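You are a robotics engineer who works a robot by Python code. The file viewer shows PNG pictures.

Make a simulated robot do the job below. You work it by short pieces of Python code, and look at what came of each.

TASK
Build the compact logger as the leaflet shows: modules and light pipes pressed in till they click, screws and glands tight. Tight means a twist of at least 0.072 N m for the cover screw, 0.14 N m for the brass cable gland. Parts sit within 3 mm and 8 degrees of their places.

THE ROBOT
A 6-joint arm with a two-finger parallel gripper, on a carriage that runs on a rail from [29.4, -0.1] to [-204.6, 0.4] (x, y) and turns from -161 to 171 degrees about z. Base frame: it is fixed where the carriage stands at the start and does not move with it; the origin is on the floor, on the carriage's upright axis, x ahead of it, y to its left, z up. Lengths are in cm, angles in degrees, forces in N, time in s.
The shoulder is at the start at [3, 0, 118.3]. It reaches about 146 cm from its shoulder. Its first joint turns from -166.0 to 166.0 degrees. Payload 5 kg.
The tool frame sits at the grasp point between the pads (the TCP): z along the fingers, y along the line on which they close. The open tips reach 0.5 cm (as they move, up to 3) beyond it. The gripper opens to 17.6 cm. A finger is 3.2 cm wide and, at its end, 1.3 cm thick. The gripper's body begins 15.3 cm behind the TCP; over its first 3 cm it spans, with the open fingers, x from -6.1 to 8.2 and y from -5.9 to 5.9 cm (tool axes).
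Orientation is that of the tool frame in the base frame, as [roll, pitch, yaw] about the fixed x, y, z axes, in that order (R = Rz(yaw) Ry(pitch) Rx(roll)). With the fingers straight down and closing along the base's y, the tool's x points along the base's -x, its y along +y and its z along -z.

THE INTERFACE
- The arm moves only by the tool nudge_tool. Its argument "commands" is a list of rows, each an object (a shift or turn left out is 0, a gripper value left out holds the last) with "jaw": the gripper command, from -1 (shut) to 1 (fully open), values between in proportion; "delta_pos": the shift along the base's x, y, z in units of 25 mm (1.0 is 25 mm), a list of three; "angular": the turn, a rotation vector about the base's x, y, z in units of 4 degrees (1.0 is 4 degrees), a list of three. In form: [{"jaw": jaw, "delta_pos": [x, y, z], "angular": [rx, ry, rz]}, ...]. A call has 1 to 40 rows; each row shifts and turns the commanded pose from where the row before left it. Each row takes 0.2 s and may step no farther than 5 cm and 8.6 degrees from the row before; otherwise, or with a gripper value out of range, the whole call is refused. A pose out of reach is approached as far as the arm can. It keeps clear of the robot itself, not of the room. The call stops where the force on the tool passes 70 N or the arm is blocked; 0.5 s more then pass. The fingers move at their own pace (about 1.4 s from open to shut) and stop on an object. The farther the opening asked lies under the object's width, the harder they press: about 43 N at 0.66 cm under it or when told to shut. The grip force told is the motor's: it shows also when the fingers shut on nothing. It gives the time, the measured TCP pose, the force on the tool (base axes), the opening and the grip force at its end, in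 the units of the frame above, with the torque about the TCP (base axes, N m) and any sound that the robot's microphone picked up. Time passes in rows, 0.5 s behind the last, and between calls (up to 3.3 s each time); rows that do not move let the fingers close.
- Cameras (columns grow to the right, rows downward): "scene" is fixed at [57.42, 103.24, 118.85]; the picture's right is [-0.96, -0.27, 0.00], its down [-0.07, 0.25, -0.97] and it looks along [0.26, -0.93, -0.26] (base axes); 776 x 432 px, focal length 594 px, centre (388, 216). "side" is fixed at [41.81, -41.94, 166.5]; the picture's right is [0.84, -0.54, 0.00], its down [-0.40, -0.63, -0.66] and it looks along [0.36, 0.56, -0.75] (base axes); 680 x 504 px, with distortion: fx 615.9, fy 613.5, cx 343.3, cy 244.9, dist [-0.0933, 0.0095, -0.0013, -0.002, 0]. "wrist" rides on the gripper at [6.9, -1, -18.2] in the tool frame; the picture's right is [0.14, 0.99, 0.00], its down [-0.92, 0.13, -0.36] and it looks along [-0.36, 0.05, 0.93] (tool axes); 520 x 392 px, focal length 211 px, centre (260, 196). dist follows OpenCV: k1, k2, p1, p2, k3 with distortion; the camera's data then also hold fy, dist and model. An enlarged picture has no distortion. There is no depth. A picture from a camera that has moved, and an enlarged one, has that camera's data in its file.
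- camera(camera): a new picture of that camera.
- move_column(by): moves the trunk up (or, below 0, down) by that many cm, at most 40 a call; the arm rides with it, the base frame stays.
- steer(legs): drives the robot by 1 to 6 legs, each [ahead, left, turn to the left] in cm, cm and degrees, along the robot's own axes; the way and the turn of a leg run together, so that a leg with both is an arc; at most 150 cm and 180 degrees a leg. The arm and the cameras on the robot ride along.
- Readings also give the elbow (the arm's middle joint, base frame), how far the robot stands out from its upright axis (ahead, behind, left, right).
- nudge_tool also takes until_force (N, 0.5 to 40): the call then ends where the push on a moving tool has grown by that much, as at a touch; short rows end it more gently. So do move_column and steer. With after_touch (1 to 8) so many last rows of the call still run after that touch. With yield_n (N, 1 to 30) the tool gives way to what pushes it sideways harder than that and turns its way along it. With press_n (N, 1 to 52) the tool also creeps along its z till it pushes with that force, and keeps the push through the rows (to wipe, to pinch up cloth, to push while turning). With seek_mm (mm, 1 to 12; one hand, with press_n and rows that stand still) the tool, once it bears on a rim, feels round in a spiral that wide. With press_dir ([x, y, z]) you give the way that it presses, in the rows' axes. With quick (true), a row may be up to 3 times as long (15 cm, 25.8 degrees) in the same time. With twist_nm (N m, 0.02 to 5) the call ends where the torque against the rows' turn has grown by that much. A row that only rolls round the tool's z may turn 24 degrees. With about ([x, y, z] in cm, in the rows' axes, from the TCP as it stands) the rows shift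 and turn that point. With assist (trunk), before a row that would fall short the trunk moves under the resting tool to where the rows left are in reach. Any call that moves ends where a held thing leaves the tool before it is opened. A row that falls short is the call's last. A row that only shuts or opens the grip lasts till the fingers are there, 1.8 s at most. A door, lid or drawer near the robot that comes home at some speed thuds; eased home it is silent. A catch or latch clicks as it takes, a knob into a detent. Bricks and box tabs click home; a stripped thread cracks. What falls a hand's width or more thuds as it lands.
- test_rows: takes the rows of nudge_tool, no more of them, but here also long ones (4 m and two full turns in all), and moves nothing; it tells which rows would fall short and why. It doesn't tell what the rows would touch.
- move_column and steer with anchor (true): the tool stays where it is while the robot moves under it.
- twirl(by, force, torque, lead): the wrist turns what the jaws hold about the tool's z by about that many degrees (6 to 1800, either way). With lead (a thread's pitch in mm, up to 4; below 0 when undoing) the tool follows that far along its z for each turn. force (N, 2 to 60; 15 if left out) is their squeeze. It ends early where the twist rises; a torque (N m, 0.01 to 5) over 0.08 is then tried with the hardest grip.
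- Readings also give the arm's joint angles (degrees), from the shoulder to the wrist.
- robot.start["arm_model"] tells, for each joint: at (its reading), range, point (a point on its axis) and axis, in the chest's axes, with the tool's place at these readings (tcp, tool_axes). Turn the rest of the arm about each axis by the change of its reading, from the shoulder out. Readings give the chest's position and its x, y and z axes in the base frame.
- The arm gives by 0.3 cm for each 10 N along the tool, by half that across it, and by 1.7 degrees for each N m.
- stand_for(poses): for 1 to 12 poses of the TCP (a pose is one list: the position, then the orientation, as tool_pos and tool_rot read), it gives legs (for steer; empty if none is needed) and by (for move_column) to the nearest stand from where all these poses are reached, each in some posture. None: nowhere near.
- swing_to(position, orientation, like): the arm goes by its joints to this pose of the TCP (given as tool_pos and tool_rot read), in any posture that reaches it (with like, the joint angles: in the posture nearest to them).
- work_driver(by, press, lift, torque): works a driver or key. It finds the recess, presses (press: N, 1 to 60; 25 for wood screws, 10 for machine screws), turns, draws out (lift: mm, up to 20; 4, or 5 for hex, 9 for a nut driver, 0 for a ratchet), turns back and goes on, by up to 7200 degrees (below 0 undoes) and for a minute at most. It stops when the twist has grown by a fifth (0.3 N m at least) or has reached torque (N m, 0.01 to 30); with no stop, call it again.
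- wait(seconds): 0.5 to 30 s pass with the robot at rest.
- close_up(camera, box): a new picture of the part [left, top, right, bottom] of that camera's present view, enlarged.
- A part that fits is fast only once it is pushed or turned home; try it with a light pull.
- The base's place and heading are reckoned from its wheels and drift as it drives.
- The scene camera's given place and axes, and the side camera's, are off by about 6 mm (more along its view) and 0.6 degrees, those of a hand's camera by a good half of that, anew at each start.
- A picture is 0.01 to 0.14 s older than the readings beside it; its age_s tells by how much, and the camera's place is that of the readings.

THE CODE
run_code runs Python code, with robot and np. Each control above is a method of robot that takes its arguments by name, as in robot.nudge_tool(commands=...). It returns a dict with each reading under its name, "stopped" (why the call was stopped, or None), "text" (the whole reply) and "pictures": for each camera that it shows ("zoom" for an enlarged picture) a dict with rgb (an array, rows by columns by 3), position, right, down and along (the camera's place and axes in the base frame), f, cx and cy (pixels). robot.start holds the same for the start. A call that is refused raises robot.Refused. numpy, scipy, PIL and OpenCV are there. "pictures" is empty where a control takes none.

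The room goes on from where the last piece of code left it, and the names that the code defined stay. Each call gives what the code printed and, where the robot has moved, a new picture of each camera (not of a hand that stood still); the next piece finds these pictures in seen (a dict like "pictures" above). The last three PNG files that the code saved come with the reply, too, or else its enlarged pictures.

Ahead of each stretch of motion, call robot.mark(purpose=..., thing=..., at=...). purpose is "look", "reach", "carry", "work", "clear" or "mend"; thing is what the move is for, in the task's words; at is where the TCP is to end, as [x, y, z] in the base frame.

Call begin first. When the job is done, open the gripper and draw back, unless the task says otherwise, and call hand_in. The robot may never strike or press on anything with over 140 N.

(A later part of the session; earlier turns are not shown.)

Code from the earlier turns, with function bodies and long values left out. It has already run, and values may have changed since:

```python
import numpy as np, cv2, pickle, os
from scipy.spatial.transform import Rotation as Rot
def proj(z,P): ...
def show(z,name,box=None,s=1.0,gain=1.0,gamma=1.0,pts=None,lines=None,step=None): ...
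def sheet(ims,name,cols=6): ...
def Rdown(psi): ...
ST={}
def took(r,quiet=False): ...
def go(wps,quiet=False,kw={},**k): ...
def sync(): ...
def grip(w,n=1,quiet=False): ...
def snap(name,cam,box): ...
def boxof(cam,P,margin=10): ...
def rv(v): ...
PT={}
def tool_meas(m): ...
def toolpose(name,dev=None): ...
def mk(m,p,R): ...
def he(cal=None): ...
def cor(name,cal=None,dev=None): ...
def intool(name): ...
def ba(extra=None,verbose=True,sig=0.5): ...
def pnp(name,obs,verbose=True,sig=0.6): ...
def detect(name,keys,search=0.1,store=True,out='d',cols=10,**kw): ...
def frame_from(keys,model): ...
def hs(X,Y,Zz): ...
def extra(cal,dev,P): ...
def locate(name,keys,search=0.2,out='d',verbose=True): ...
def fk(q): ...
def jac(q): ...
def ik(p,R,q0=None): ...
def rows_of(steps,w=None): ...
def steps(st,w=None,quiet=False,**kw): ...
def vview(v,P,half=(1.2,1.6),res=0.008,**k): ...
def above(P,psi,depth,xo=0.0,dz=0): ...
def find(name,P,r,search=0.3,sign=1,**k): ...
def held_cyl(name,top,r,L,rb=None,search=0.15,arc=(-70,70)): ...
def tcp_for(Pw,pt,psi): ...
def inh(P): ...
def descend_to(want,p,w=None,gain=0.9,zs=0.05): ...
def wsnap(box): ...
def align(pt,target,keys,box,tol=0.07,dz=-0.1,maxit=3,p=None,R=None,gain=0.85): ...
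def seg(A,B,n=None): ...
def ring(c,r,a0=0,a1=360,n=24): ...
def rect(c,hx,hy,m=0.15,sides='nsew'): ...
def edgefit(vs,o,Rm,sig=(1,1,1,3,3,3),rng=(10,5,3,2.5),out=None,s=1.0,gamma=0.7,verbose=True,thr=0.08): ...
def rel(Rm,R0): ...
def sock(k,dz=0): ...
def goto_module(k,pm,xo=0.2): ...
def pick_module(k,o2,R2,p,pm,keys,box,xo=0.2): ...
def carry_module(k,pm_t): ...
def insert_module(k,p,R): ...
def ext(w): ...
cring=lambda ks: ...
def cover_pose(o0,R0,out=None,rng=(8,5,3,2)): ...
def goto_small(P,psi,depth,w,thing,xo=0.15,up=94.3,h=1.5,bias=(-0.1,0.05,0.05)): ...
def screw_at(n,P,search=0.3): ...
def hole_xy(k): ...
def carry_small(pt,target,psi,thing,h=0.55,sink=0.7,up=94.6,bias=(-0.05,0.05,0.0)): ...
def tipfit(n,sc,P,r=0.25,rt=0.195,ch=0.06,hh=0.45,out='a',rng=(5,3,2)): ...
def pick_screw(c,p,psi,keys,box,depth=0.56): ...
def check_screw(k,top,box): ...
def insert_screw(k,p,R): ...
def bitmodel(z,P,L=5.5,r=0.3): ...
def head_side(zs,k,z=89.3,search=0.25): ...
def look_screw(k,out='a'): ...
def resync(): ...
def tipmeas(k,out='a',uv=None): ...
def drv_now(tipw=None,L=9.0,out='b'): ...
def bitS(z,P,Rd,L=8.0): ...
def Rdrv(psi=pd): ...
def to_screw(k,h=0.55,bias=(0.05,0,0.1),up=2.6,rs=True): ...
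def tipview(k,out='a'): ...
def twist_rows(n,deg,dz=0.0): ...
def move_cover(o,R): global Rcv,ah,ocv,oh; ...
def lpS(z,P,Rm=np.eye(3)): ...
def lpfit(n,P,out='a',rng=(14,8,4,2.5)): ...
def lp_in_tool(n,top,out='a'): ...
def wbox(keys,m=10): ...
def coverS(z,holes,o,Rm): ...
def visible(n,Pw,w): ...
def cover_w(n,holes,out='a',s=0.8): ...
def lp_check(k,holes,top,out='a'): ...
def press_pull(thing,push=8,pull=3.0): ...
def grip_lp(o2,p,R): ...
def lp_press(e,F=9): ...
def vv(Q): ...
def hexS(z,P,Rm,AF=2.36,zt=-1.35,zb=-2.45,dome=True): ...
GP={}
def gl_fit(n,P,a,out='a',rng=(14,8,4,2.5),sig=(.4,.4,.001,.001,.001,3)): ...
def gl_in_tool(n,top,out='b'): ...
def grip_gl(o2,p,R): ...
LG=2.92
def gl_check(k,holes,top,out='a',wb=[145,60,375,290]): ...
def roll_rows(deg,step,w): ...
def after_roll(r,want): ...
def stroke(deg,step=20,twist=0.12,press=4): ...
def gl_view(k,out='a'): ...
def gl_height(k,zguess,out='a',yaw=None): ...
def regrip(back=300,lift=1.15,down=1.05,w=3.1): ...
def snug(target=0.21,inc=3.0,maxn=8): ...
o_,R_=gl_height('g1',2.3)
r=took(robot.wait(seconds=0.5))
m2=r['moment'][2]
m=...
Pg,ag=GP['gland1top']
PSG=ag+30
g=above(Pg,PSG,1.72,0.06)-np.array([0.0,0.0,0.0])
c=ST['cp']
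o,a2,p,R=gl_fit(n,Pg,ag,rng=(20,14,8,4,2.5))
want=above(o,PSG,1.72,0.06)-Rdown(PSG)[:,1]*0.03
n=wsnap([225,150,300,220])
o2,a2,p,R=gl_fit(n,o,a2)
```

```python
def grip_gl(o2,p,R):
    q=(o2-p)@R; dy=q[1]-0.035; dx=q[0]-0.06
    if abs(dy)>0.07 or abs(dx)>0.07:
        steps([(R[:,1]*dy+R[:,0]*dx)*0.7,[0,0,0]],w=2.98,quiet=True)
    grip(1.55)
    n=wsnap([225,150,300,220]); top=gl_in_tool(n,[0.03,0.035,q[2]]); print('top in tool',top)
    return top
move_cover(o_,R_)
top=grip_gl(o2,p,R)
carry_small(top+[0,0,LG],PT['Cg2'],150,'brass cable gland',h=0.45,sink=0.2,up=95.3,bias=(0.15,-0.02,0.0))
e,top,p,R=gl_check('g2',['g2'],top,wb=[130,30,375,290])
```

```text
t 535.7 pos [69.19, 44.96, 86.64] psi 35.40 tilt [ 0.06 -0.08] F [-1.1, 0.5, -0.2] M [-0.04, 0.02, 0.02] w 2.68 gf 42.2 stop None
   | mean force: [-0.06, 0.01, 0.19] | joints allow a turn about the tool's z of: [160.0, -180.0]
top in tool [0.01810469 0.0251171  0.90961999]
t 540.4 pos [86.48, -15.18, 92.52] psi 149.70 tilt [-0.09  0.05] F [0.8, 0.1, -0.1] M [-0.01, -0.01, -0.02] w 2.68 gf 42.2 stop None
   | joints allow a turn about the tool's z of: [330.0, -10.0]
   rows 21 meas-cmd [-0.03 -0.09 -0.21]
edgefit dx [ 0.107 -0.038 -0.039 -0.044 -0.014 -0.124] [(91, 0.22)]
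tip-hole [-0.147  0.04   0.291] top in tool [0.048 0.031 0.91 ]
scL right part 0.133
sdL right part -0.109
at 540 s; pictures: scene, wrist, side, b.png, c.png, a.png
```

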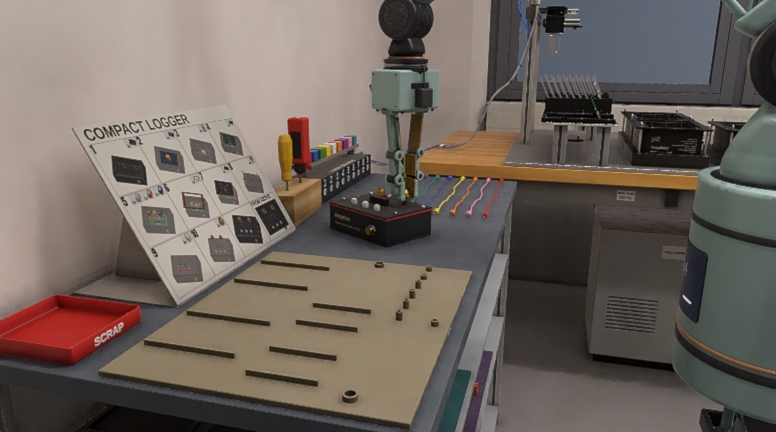

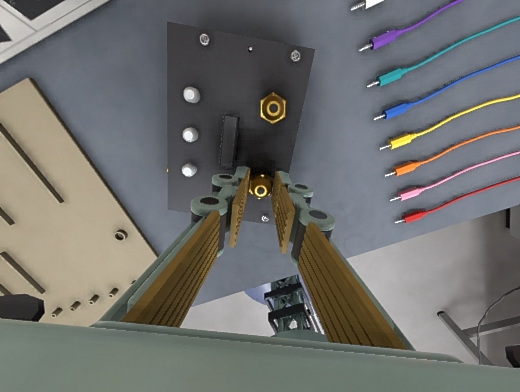

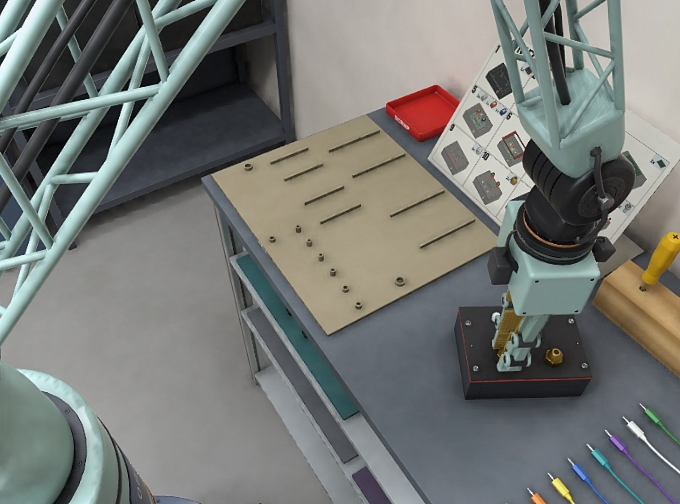

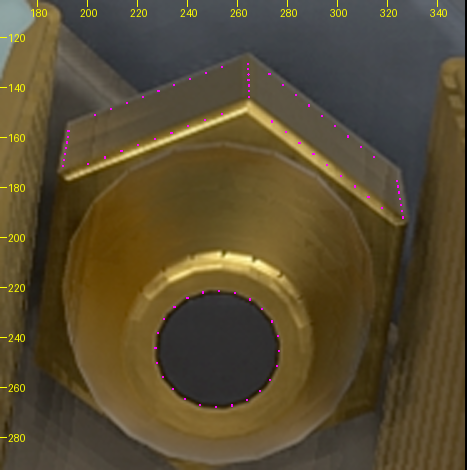

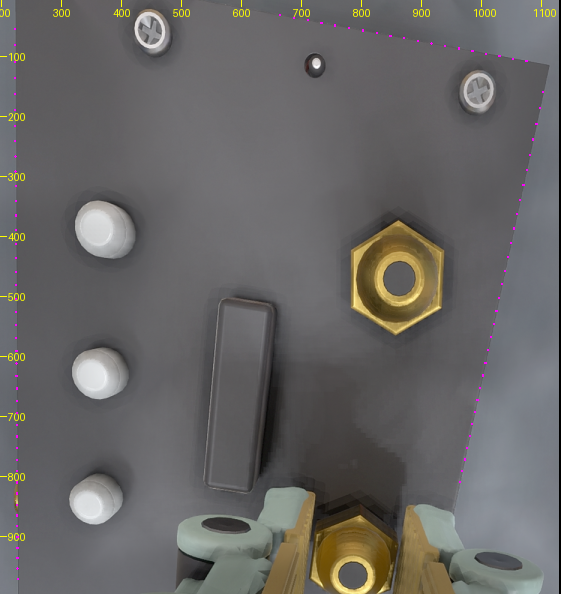

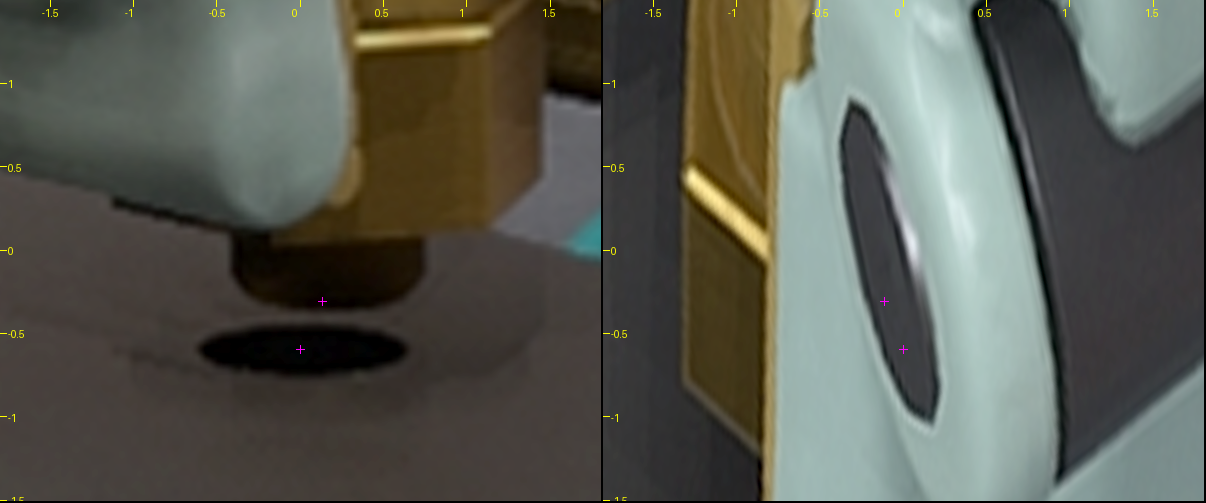

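```python
d=np.array([0.155,-0.04,0])
robot.mark(purpose='carry',thing='brass cable gland',at=(ST['p']+d-[0,0,0.5]).round(1).tolist())
steps([d*0.45+[0,0,-0.06],d*0.3+[0,0,-0.06]])
e,top,p,R=gl_check('g2',['g2'],top,wb=[130,30,375,290])
```

```text
t 541.0 pos [86.56, -15.22, 92.42] psi 149.70 tilt [-0.17  0.1 ] F [-0.8, 0.3, 0.2] M [0.0, 0.03, -0.02] w 2.68 gf 42.6 stop None
   | joints allow a turn about the tool's z of: [330.0, -10.0]
   meas-cmd [-0.06 -0.1  -0.19]
edgefit dx [ 0.128 -0.034 -0.022 -0.05  -0.011 -0.205] [(91, 0.22)]
tip-hole [-0.134  0.045  0.16 ] top in tool [0.047 0.029 0.91 ]
scL right part 0.119
sdL right part -0.107
at 541 s; pictures: scene, wrist, side, c.png, a.png
```

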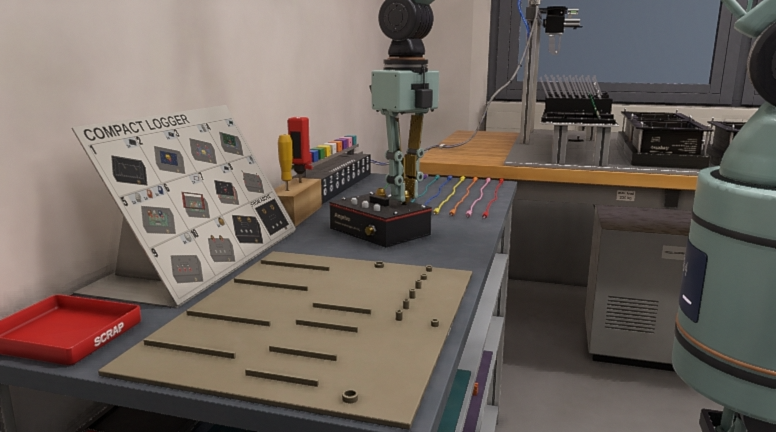

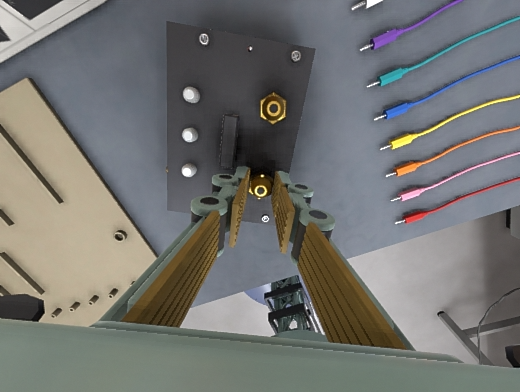

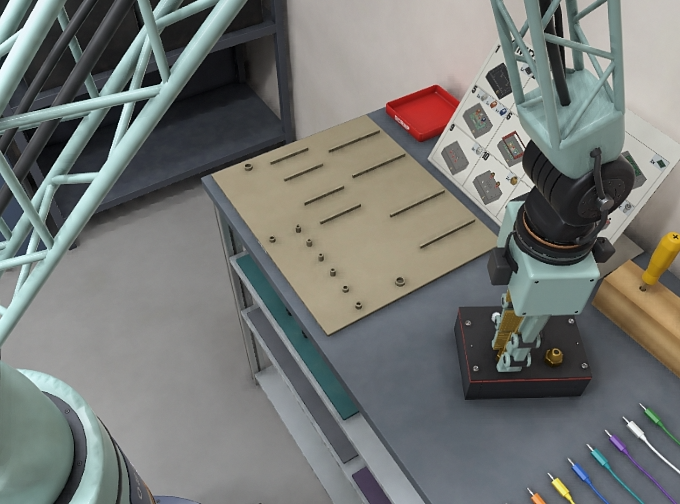

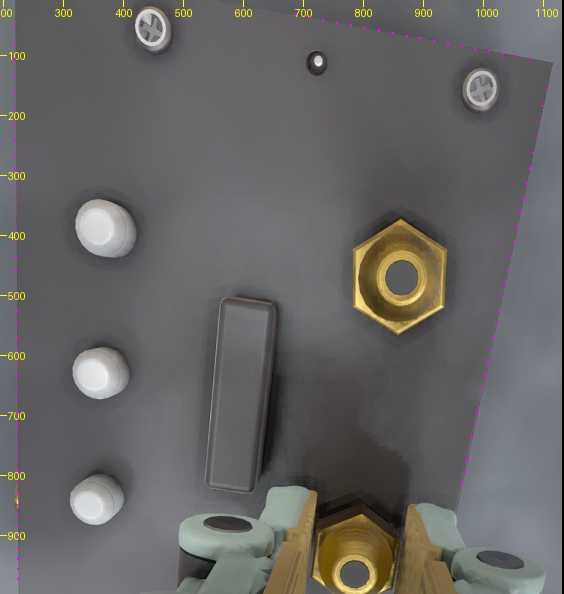

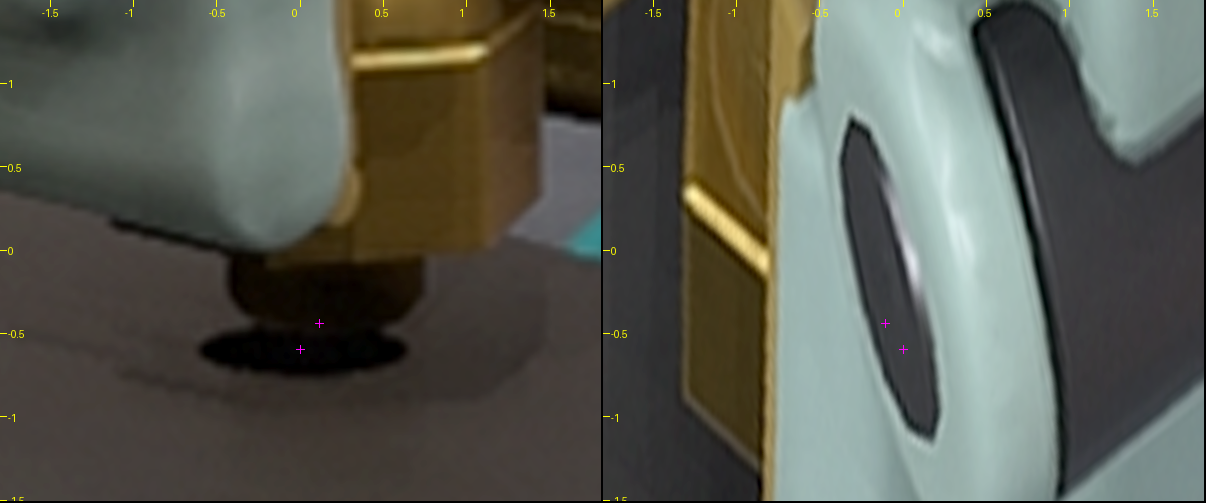

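```python
d=np.array([0.135,-0.045,0])
steps([d*0.55+[0,0,-0.02],d*0.35+[0,0,-0.02]])
e,top,p,R=gl_check('g2',['g2'],top,wb=[130,30,375,290])
```

```text
t 541.5 pos [86.7, -15.17, 92.42] psi 150.30 tilt [-0.12  0.19] F [0.8, -0.2, -0.2] M [-0.01, 0.01, 0.01] w 2.68 gf 42.7 stop None
   | joints allow a turn about the tool's z of: [330.0, -10.0]
   meas-cmd [-0.04 -0.01 -0.15]
edgefit dx [ 0.03   0.009  0.034 -0.032 -0.005 -0.066] [(95, 0.22)]
tip-hole [ 0.012 -0.019  0.164] top in tool [0.047 0.028 0.91 ]
scL right part -0.007
sdL right part 0.022
at 541 s; pictures: scene, wrist, side, c.png, a.png
```

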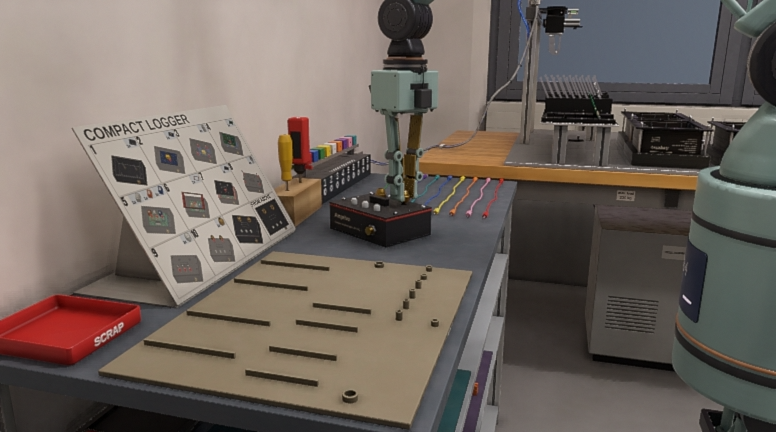

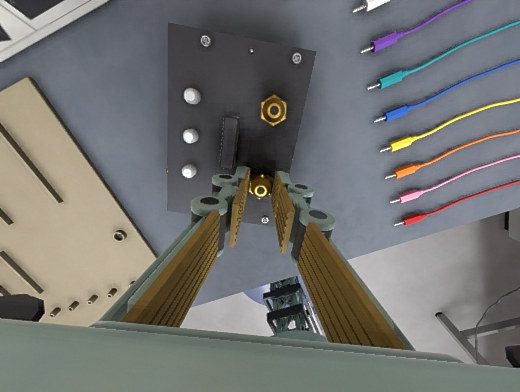

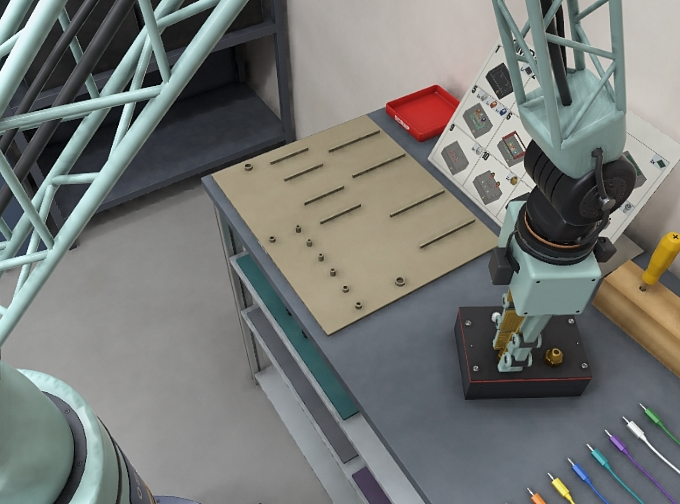

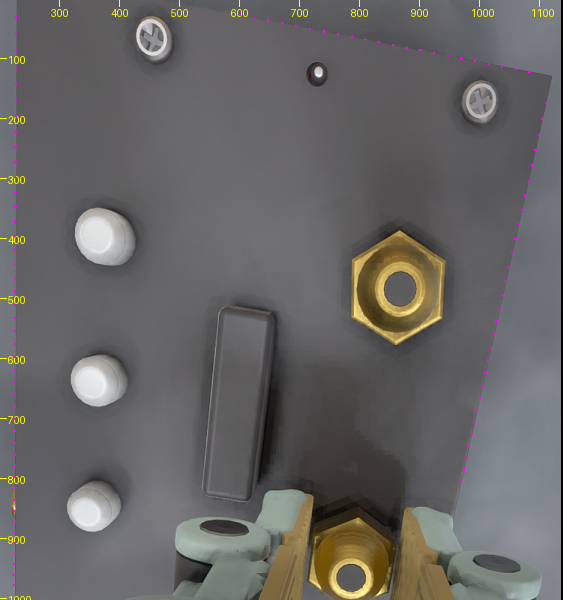

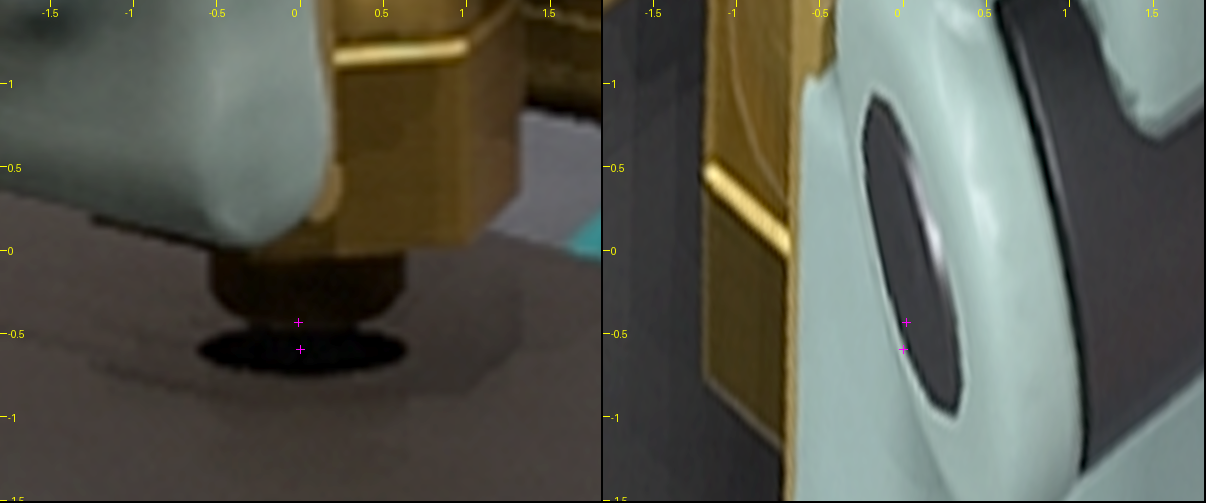

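```python
z0=ST['p'][2]
robot.mark(purpose='carry',thing='brass cable gland',at=(ST['p']-[0,0,0.4]).round(1).tolist())
steps([[0,0,-0.11]]*9,until_force=3)
print('sunk',z0-ST['p'][2])
e,top,p,R=gl_check('g2',['g2'],top,wb=[130,30,375,290])
```

```text
t 542.9 pos [86.73, -15.19, 92.12] psi 150.30 tilt [-0.04  0.14] F [-0.8, -1.1, -1.8] M [-0.03, -0.02, -0.03] w 2.68 gf 42.7 stop stopped in row 5: the force on the tool changed by as much as was asked; the commanded pose now lies on the row's line, as far along as the tool got
   | joints allow a turn about the tool's z of: [330.0, -10.0] | stopped in row 5: the force on the tool changed by as much as was asked; the commanded pose now lies on the row's line, as far along as the tool got
   meas-cmd [-0.01 -0.03  0.54]
sunk 0.29999999999999716
edgefit dx [-0.003 -0.038  0.056 -0.039 -0.002 -0.189] [(92, 0.25)]
tip-hole [ 0.009 -0.014 -0.22 ] top in tool [0.048 0.035 0.91 ]
scL right part -0.005
sdL right part 0.017
at 543 s; pictures: scene, wrist, side, c.png, a.png
```

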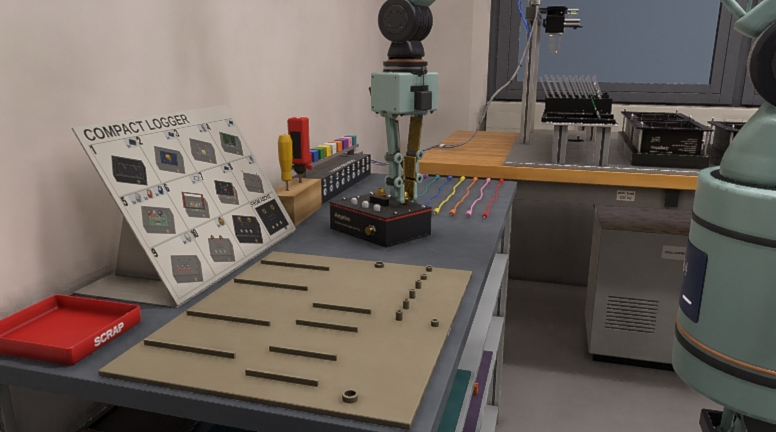

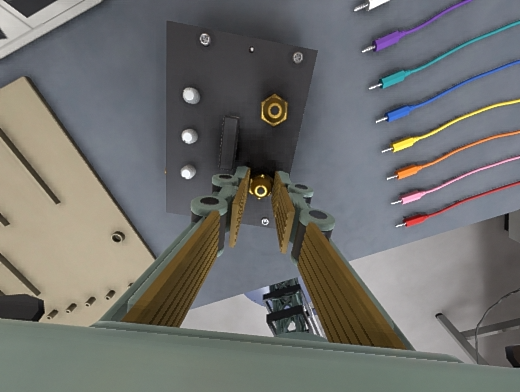

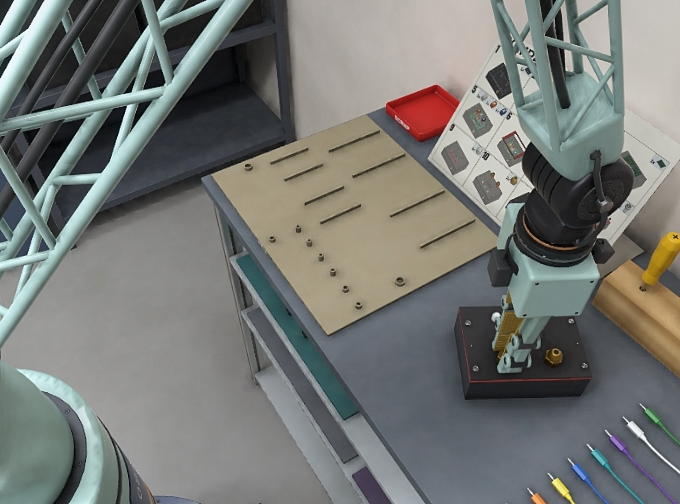

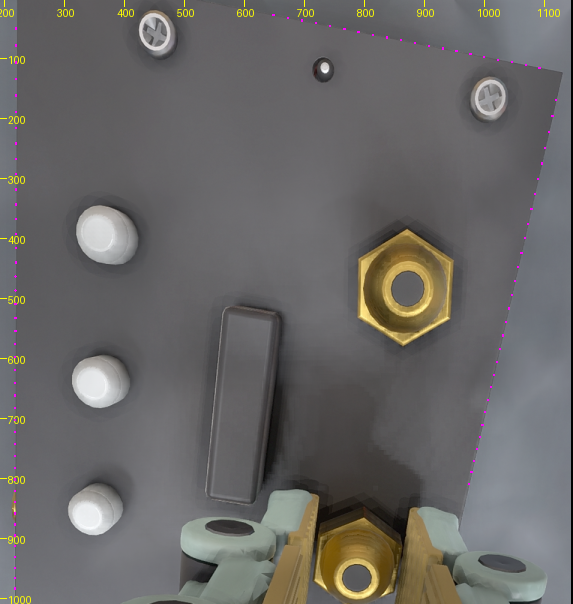

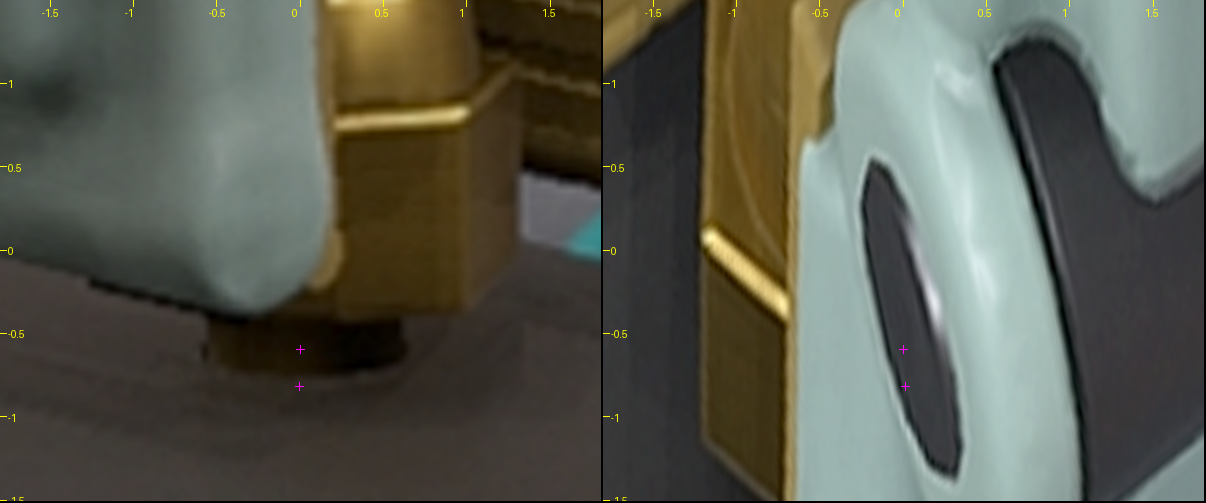

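```python
r=stroke(330)
o_,R_=gl_height('g2',2.6)
gl_view('g2','b')
```

```text
t 548.9 pos [86.68, -15.25, 91.94] psi 179.90 tilt [-0.2  0.3] F [-2.7, 3.8, 3.3] M [-0.04, 0.01, 0.0] w 2.68 gf 42.1 stop None
   | joints allow a turn about the tool's z of: [0.0, -340.0]
turned 330, sank 0.18 j [13.4, 37.9, 0.0, 119.1, 0.7, 23.2, 166.0]
cover moved [-0.015 -0.007 -0.005] [-0.02 -0.01 -0.19]
gland top above cover 2.650 (seated 2.28) [-0.001  0.002  0.058]
at 549 s; pictures: scene, wrist, side, a.png, b.png
```

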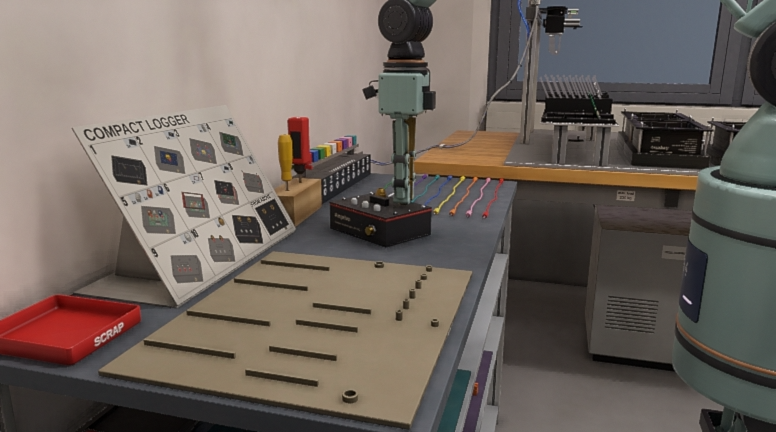

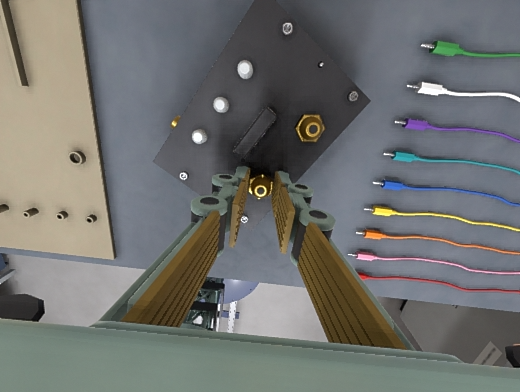

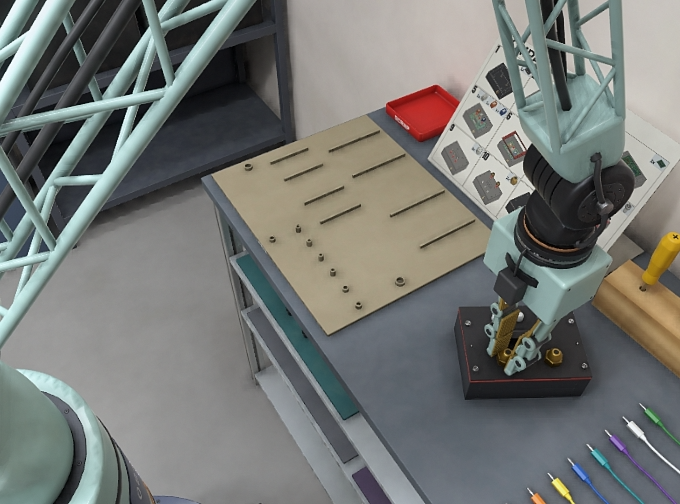

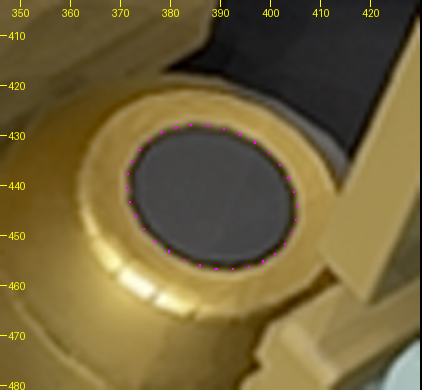

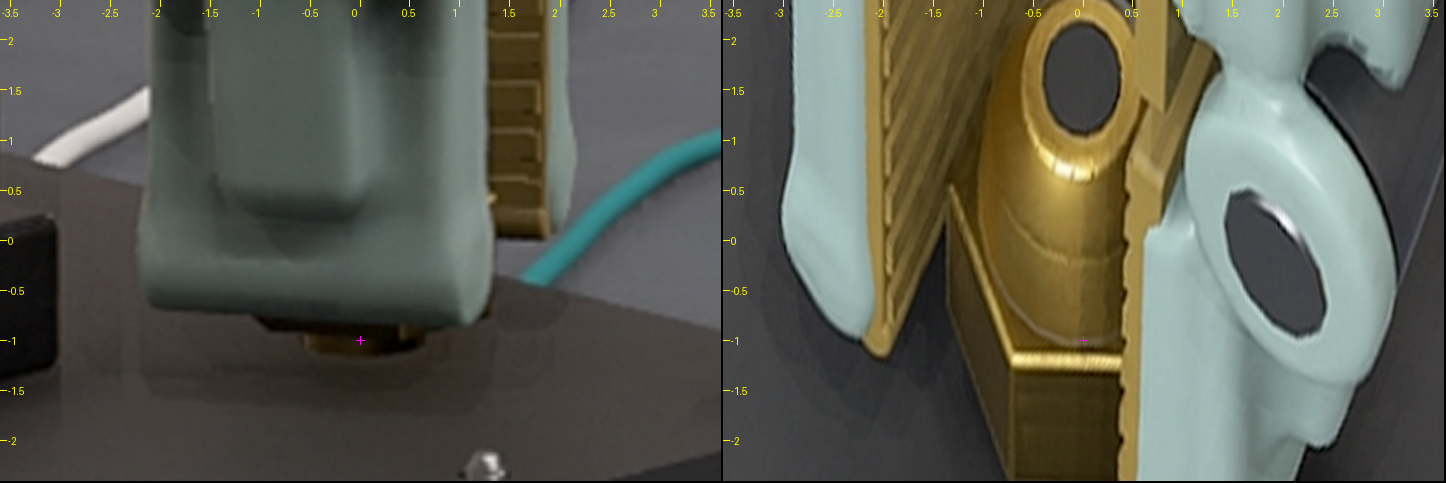

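```python
regrip(lift=1.3,down=1.15)
r=stroke(300)
o_,R_=gl_height('g2',2.52)
```

```text
above: gland in tool [-0.016 -0.     1.94 ] rose [ 0.09 -0.12  1.09] None
down: gland in tool [-0.125  0.025  0.93 ] [ 0.1  -0.19  0.08] None
t 556.9 pos [86.77, -15.41, 92.03] psi 120.20 tilt [-0.1   0.17] F [0.3, 0.7, 0.5] M [0.03, 0.03, -0.01] w 2.68 gf 42.0 stop None
   | mean force: [-0.04, -0.04, 0.18] | joints allow a turn about the tool's z of: [300.0, -40.0]
t 562.4 pos [86.86, -15.22, 91.67] psi 180.00 tilt [-0.1  0.3] F [2.3, 5.0, 1.5] M [0.23, -0.08, 0.01] w 2.68 gf 42.7 stop None
   | joints allow a turn about the tool's z of: [0.0, -340.0]
turned 300, sank 0.36 j [13.4, 38.0, 0.0, 119.0, 0.5, 23.2, 166.0]
cover moved [-0.032 -0.045 -0.004] [-0.01 -0.01  0.02]
gland top above cover 2.532 (seated 2.28) [-0.003  0.005  0.02 ]
at 562 s; pictures: scene, wrist, side, b.png, a.png
```

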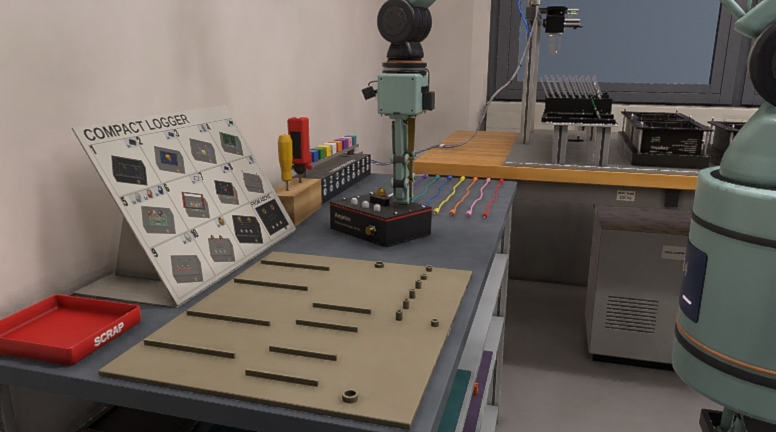

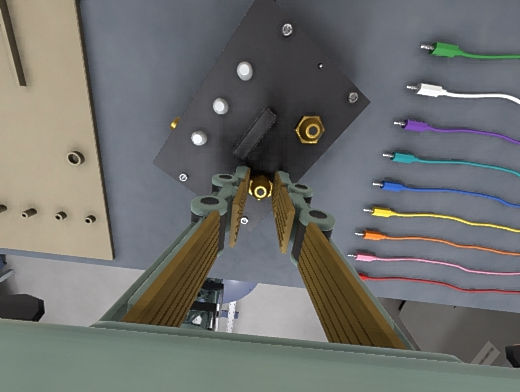

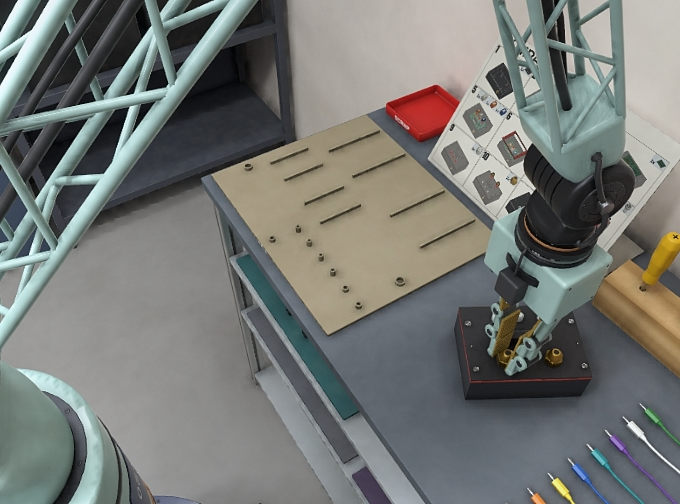

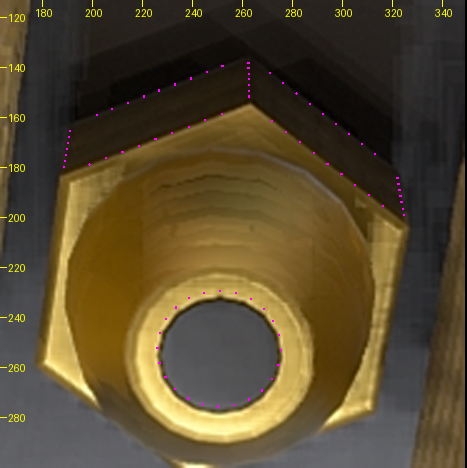

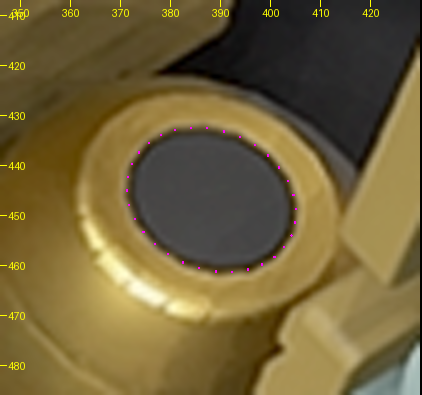

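```python
regrip(lift=1.45,down=1.25)
r=stroke(300)
o_,R_=gl_height('g2',2.41)
```

```text
above: gland in tool [-0.007  0.017  2.43 ] rose [-0.16 -0.03  1.58] None
down: gland in tool [0.016 0.034 1.12 ] [-0.28  0.    0.27] None
t 570.2 pos [86.6, -15.2, 91.94] psi 120.10 tilt [-0.05  0.09] F [1.3, 0.7, -0.4] M [0.03, -0.03, 0.0] w 2.68 gf 43.0 stop None
   | mean force: [0.25, 0.82, -0.04] | joints allow a turn about the tool's z of: [300.0, -40.0]
t 575.6 pos [86.64, -15.19, 91.71] psi 179.70 tilt [-0.2  0.1] F [1.9, 4.0, 2.0] M [-0.1, 0.02, 0.02] w 2.68 gf 42.7 stop None
   | joints allow a turn about the tool's z of: [0.0, -340.0]
turned 300, sank 0.23 j [13.3, 38.0, 0.0, 119.3, 0.0, 22.8, 166.7]
cover moved [-0.037 -0.05  -0.006] [-0.02 -0.01  0.03]
gland top above cover 2.418 (seated 2.28) [-0.004  0.006  0.015]
at 576 s; pictures: scene, wrist, side, b.png, a.png
```

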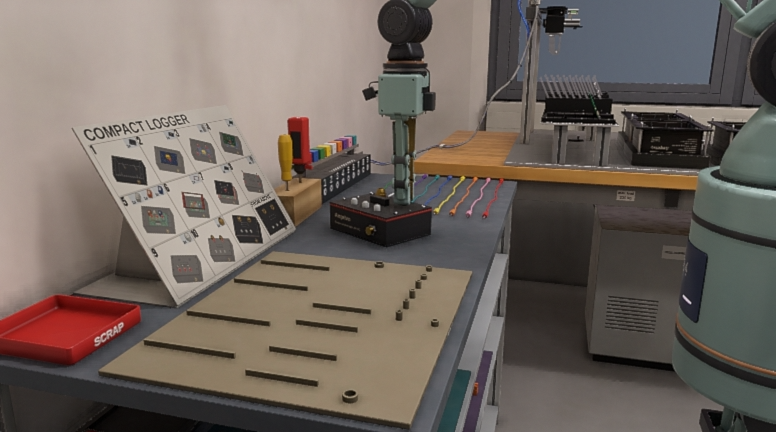

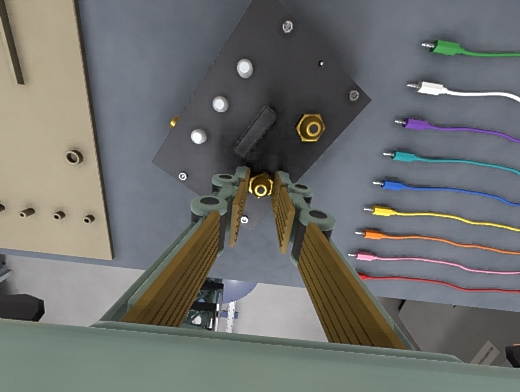

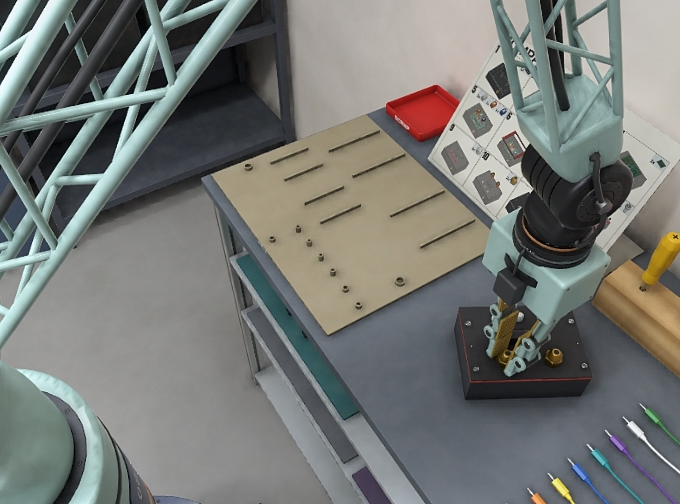

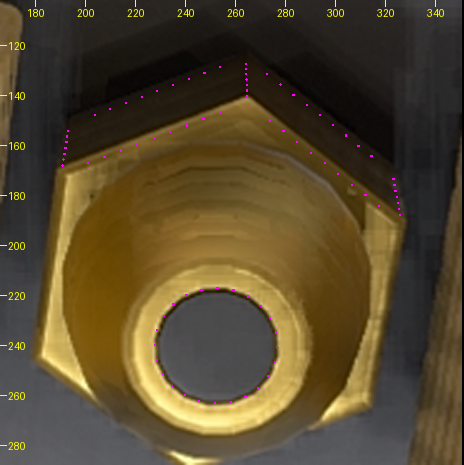

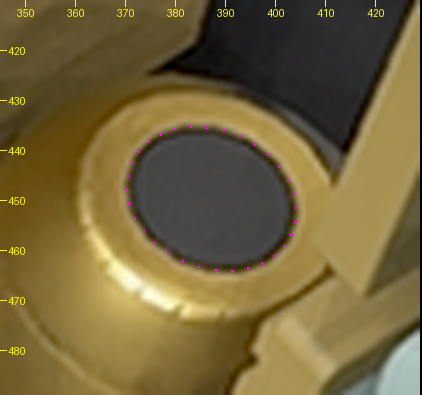

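```python
regrip(lift=1.35,down=1.3)
r=stroke(300,step=10,twist=0.18)
o_,R_=gl_height('g2',2.33)
print('alpha',(-141-ST['cpsi'])%180)
```

```text
above: gland in tool [ 0.055 -0.036  2.15 ] rose [-0.05 -0.12  1.3 ] None
down: gland in tool [ 0.06  -0.082  0.95 ] [-0.08 -0.07  0.1 ] None
t 583.1 pos [86.67, -15.28, 91.65] psi 120.20 tilt [-0.11  0.4 ] F [3.3, 2.2, 0.7] M [0.03, -0.04, 0.03] w 2.68 gf 42.7 stop None
   | mean force: [1.7, 0.87, -0.16] | joints allow a turn about the tool's z of: [300.0, -40.0]
t 586.9 pos [86.68, -15.22, 91.63] psi -20.70 tilt [ 0.56 -0.21] F [1.0, 2.6, 0.9] M [0.03, 0.01, -0.11] w 2.68 gf 42.9 stop stopped in row 16: the torque grew by the amount asked; the commanded pose is now the measured one
   | joints allow a turn about the tool's z of: [160.0, -180.0] | stopped in row 16: the torque grew by the amount asked; the commanded pose is now the measured one
turned 141, sank 0.02 j [13.2, 37.9, 0.0, 120.0, -0.1, 21.3, 7.5]
cover moved [-0.036 -0.046 -0.005] [-0.02 -0.01  0.05]
gland top above cover 2.114 (seated 2.28) [-0.003  0.003 -0.209]
alpha 59.69999999999999
at 587 s; pictures: scene, wrist, side, b.png, a.png
```

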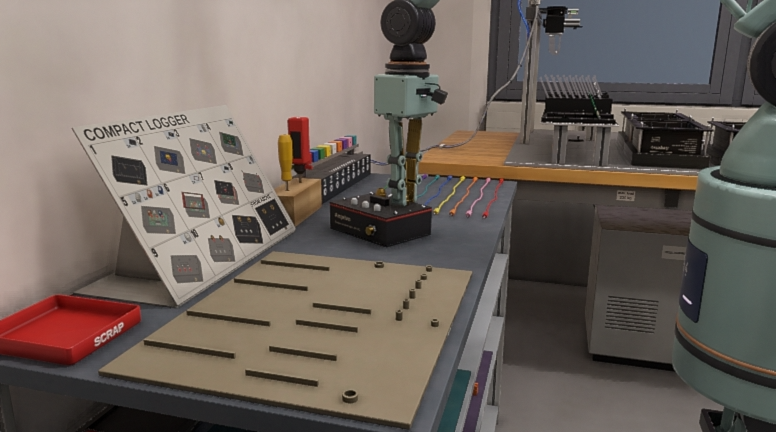

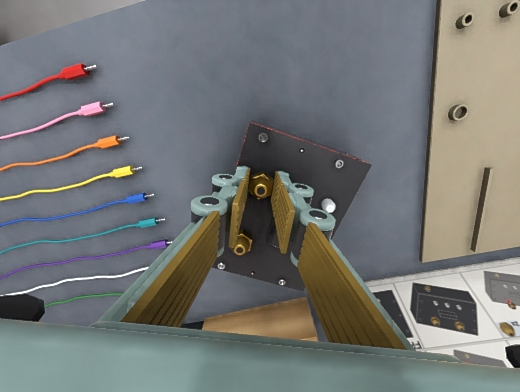

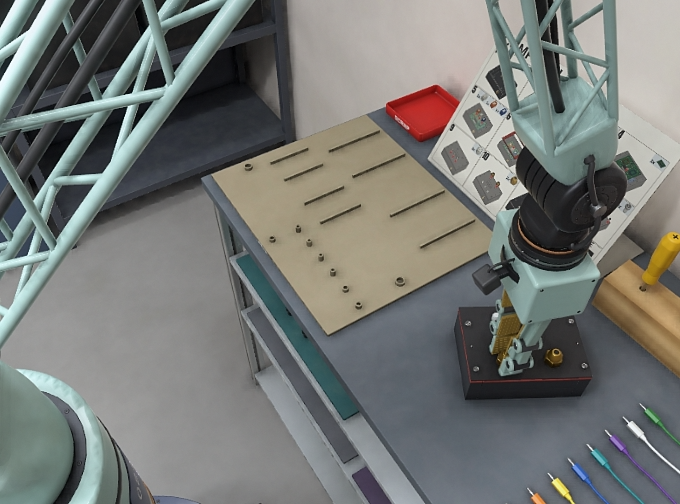

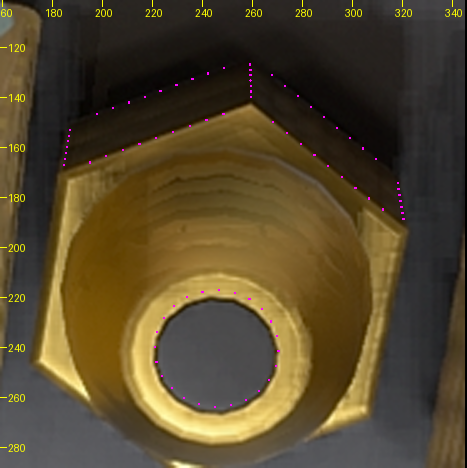

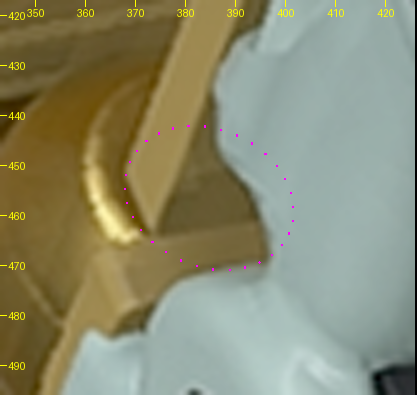

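```python
P=o_+R_@[2.8,-3.6,0]; Hc=o_+R_@[-0.15,-2.5,1.5]
snap('scL','scene',boxof('scene',[P+[0,0,3],P-[0,0,1],Hc],14)); snap('sdL','side',boxof('side',[P+[0,0,3],P-[0,0,1],Hc],14))
n=wsnap([225,150,330,260])
ims=[vview('scL',(P+Hc)/2,half=(3.6,2.0),res=0.008,pts=[P,Hc]),show(cor('sdL'),None,[proj(cor('sdL'),Hc)[0]-170,proj(cor('sdL'),Hc)[1]-80,proj(cor('sdL'),Hc)[0]+100,proj(cor('sdL'),Hc)[1]+170],s=2,gamma=0.7,pts=proj(cor('sdL'),[P,Hc]))]
sheet(ims,'a',2)
show(cor(n),'b',s=1.2,gamma=0.6,pts=proj(cor(n),[Hc]))
```

```text
at 587 s; pictures: a.png, b.png
```

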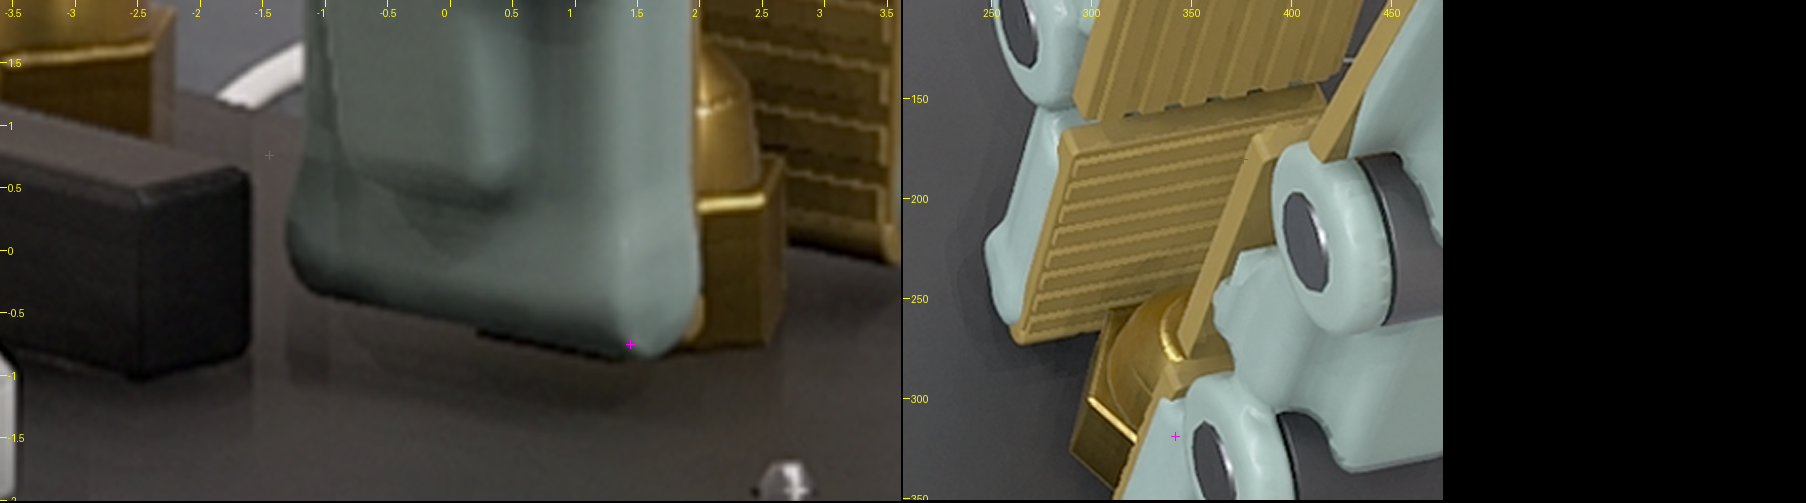

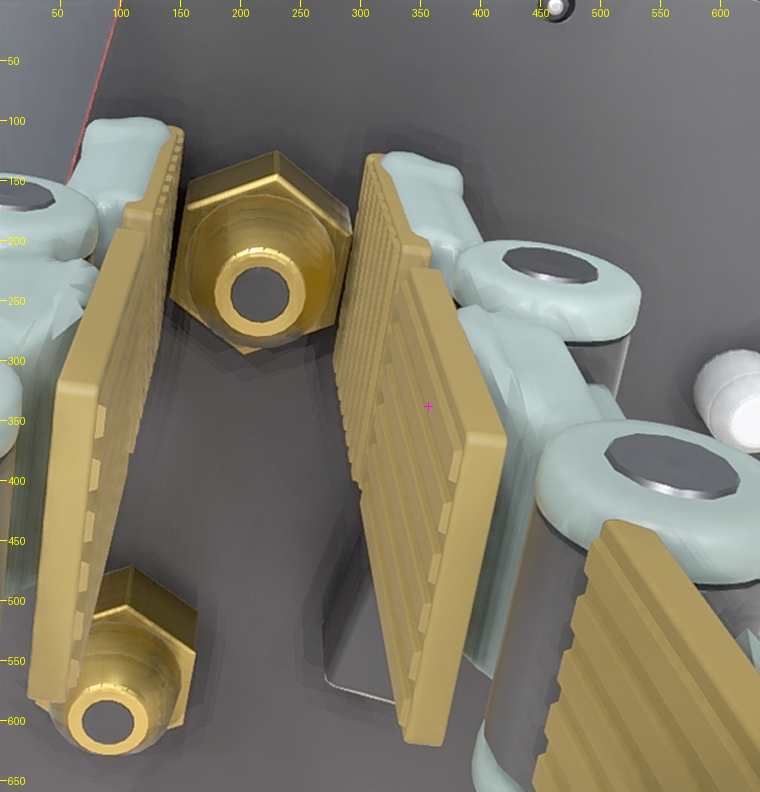

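```python
m=snug(0.21)
r=took(robot.wait(seconds=0.5)); m2=r['moment'][2]
if (m+m2)/2<0.205: m=snug(0.22)
P=o_+R_@[2.8,-3.6,0]; snap('scL','scene',boxof('scene',[P+[0,0,3],P-[0,0,1],Hc],14))
vview('scL',(P+Hc)/2,half=(3.6,2.0),res=0.01,pts=[P,Hc]).save('a.png')
```

```text
psi -22.9 M [-0.04, -0.02, 0.23] F [0.7, 0.0, -0.5] []
t 588.3 pos [86.69, -15.21, 91.63] psi -23.00 tilt [ 0.55 -0.23] F [-0.5, -0.8, -0.4] M [-0.01, 0.01, 0.21] w 2.68 gf 42.4 stop None
   | mean force: [0.09, -0.31, 0.14]
at 588 s; pictures: scene, wrist, side, a.png
```

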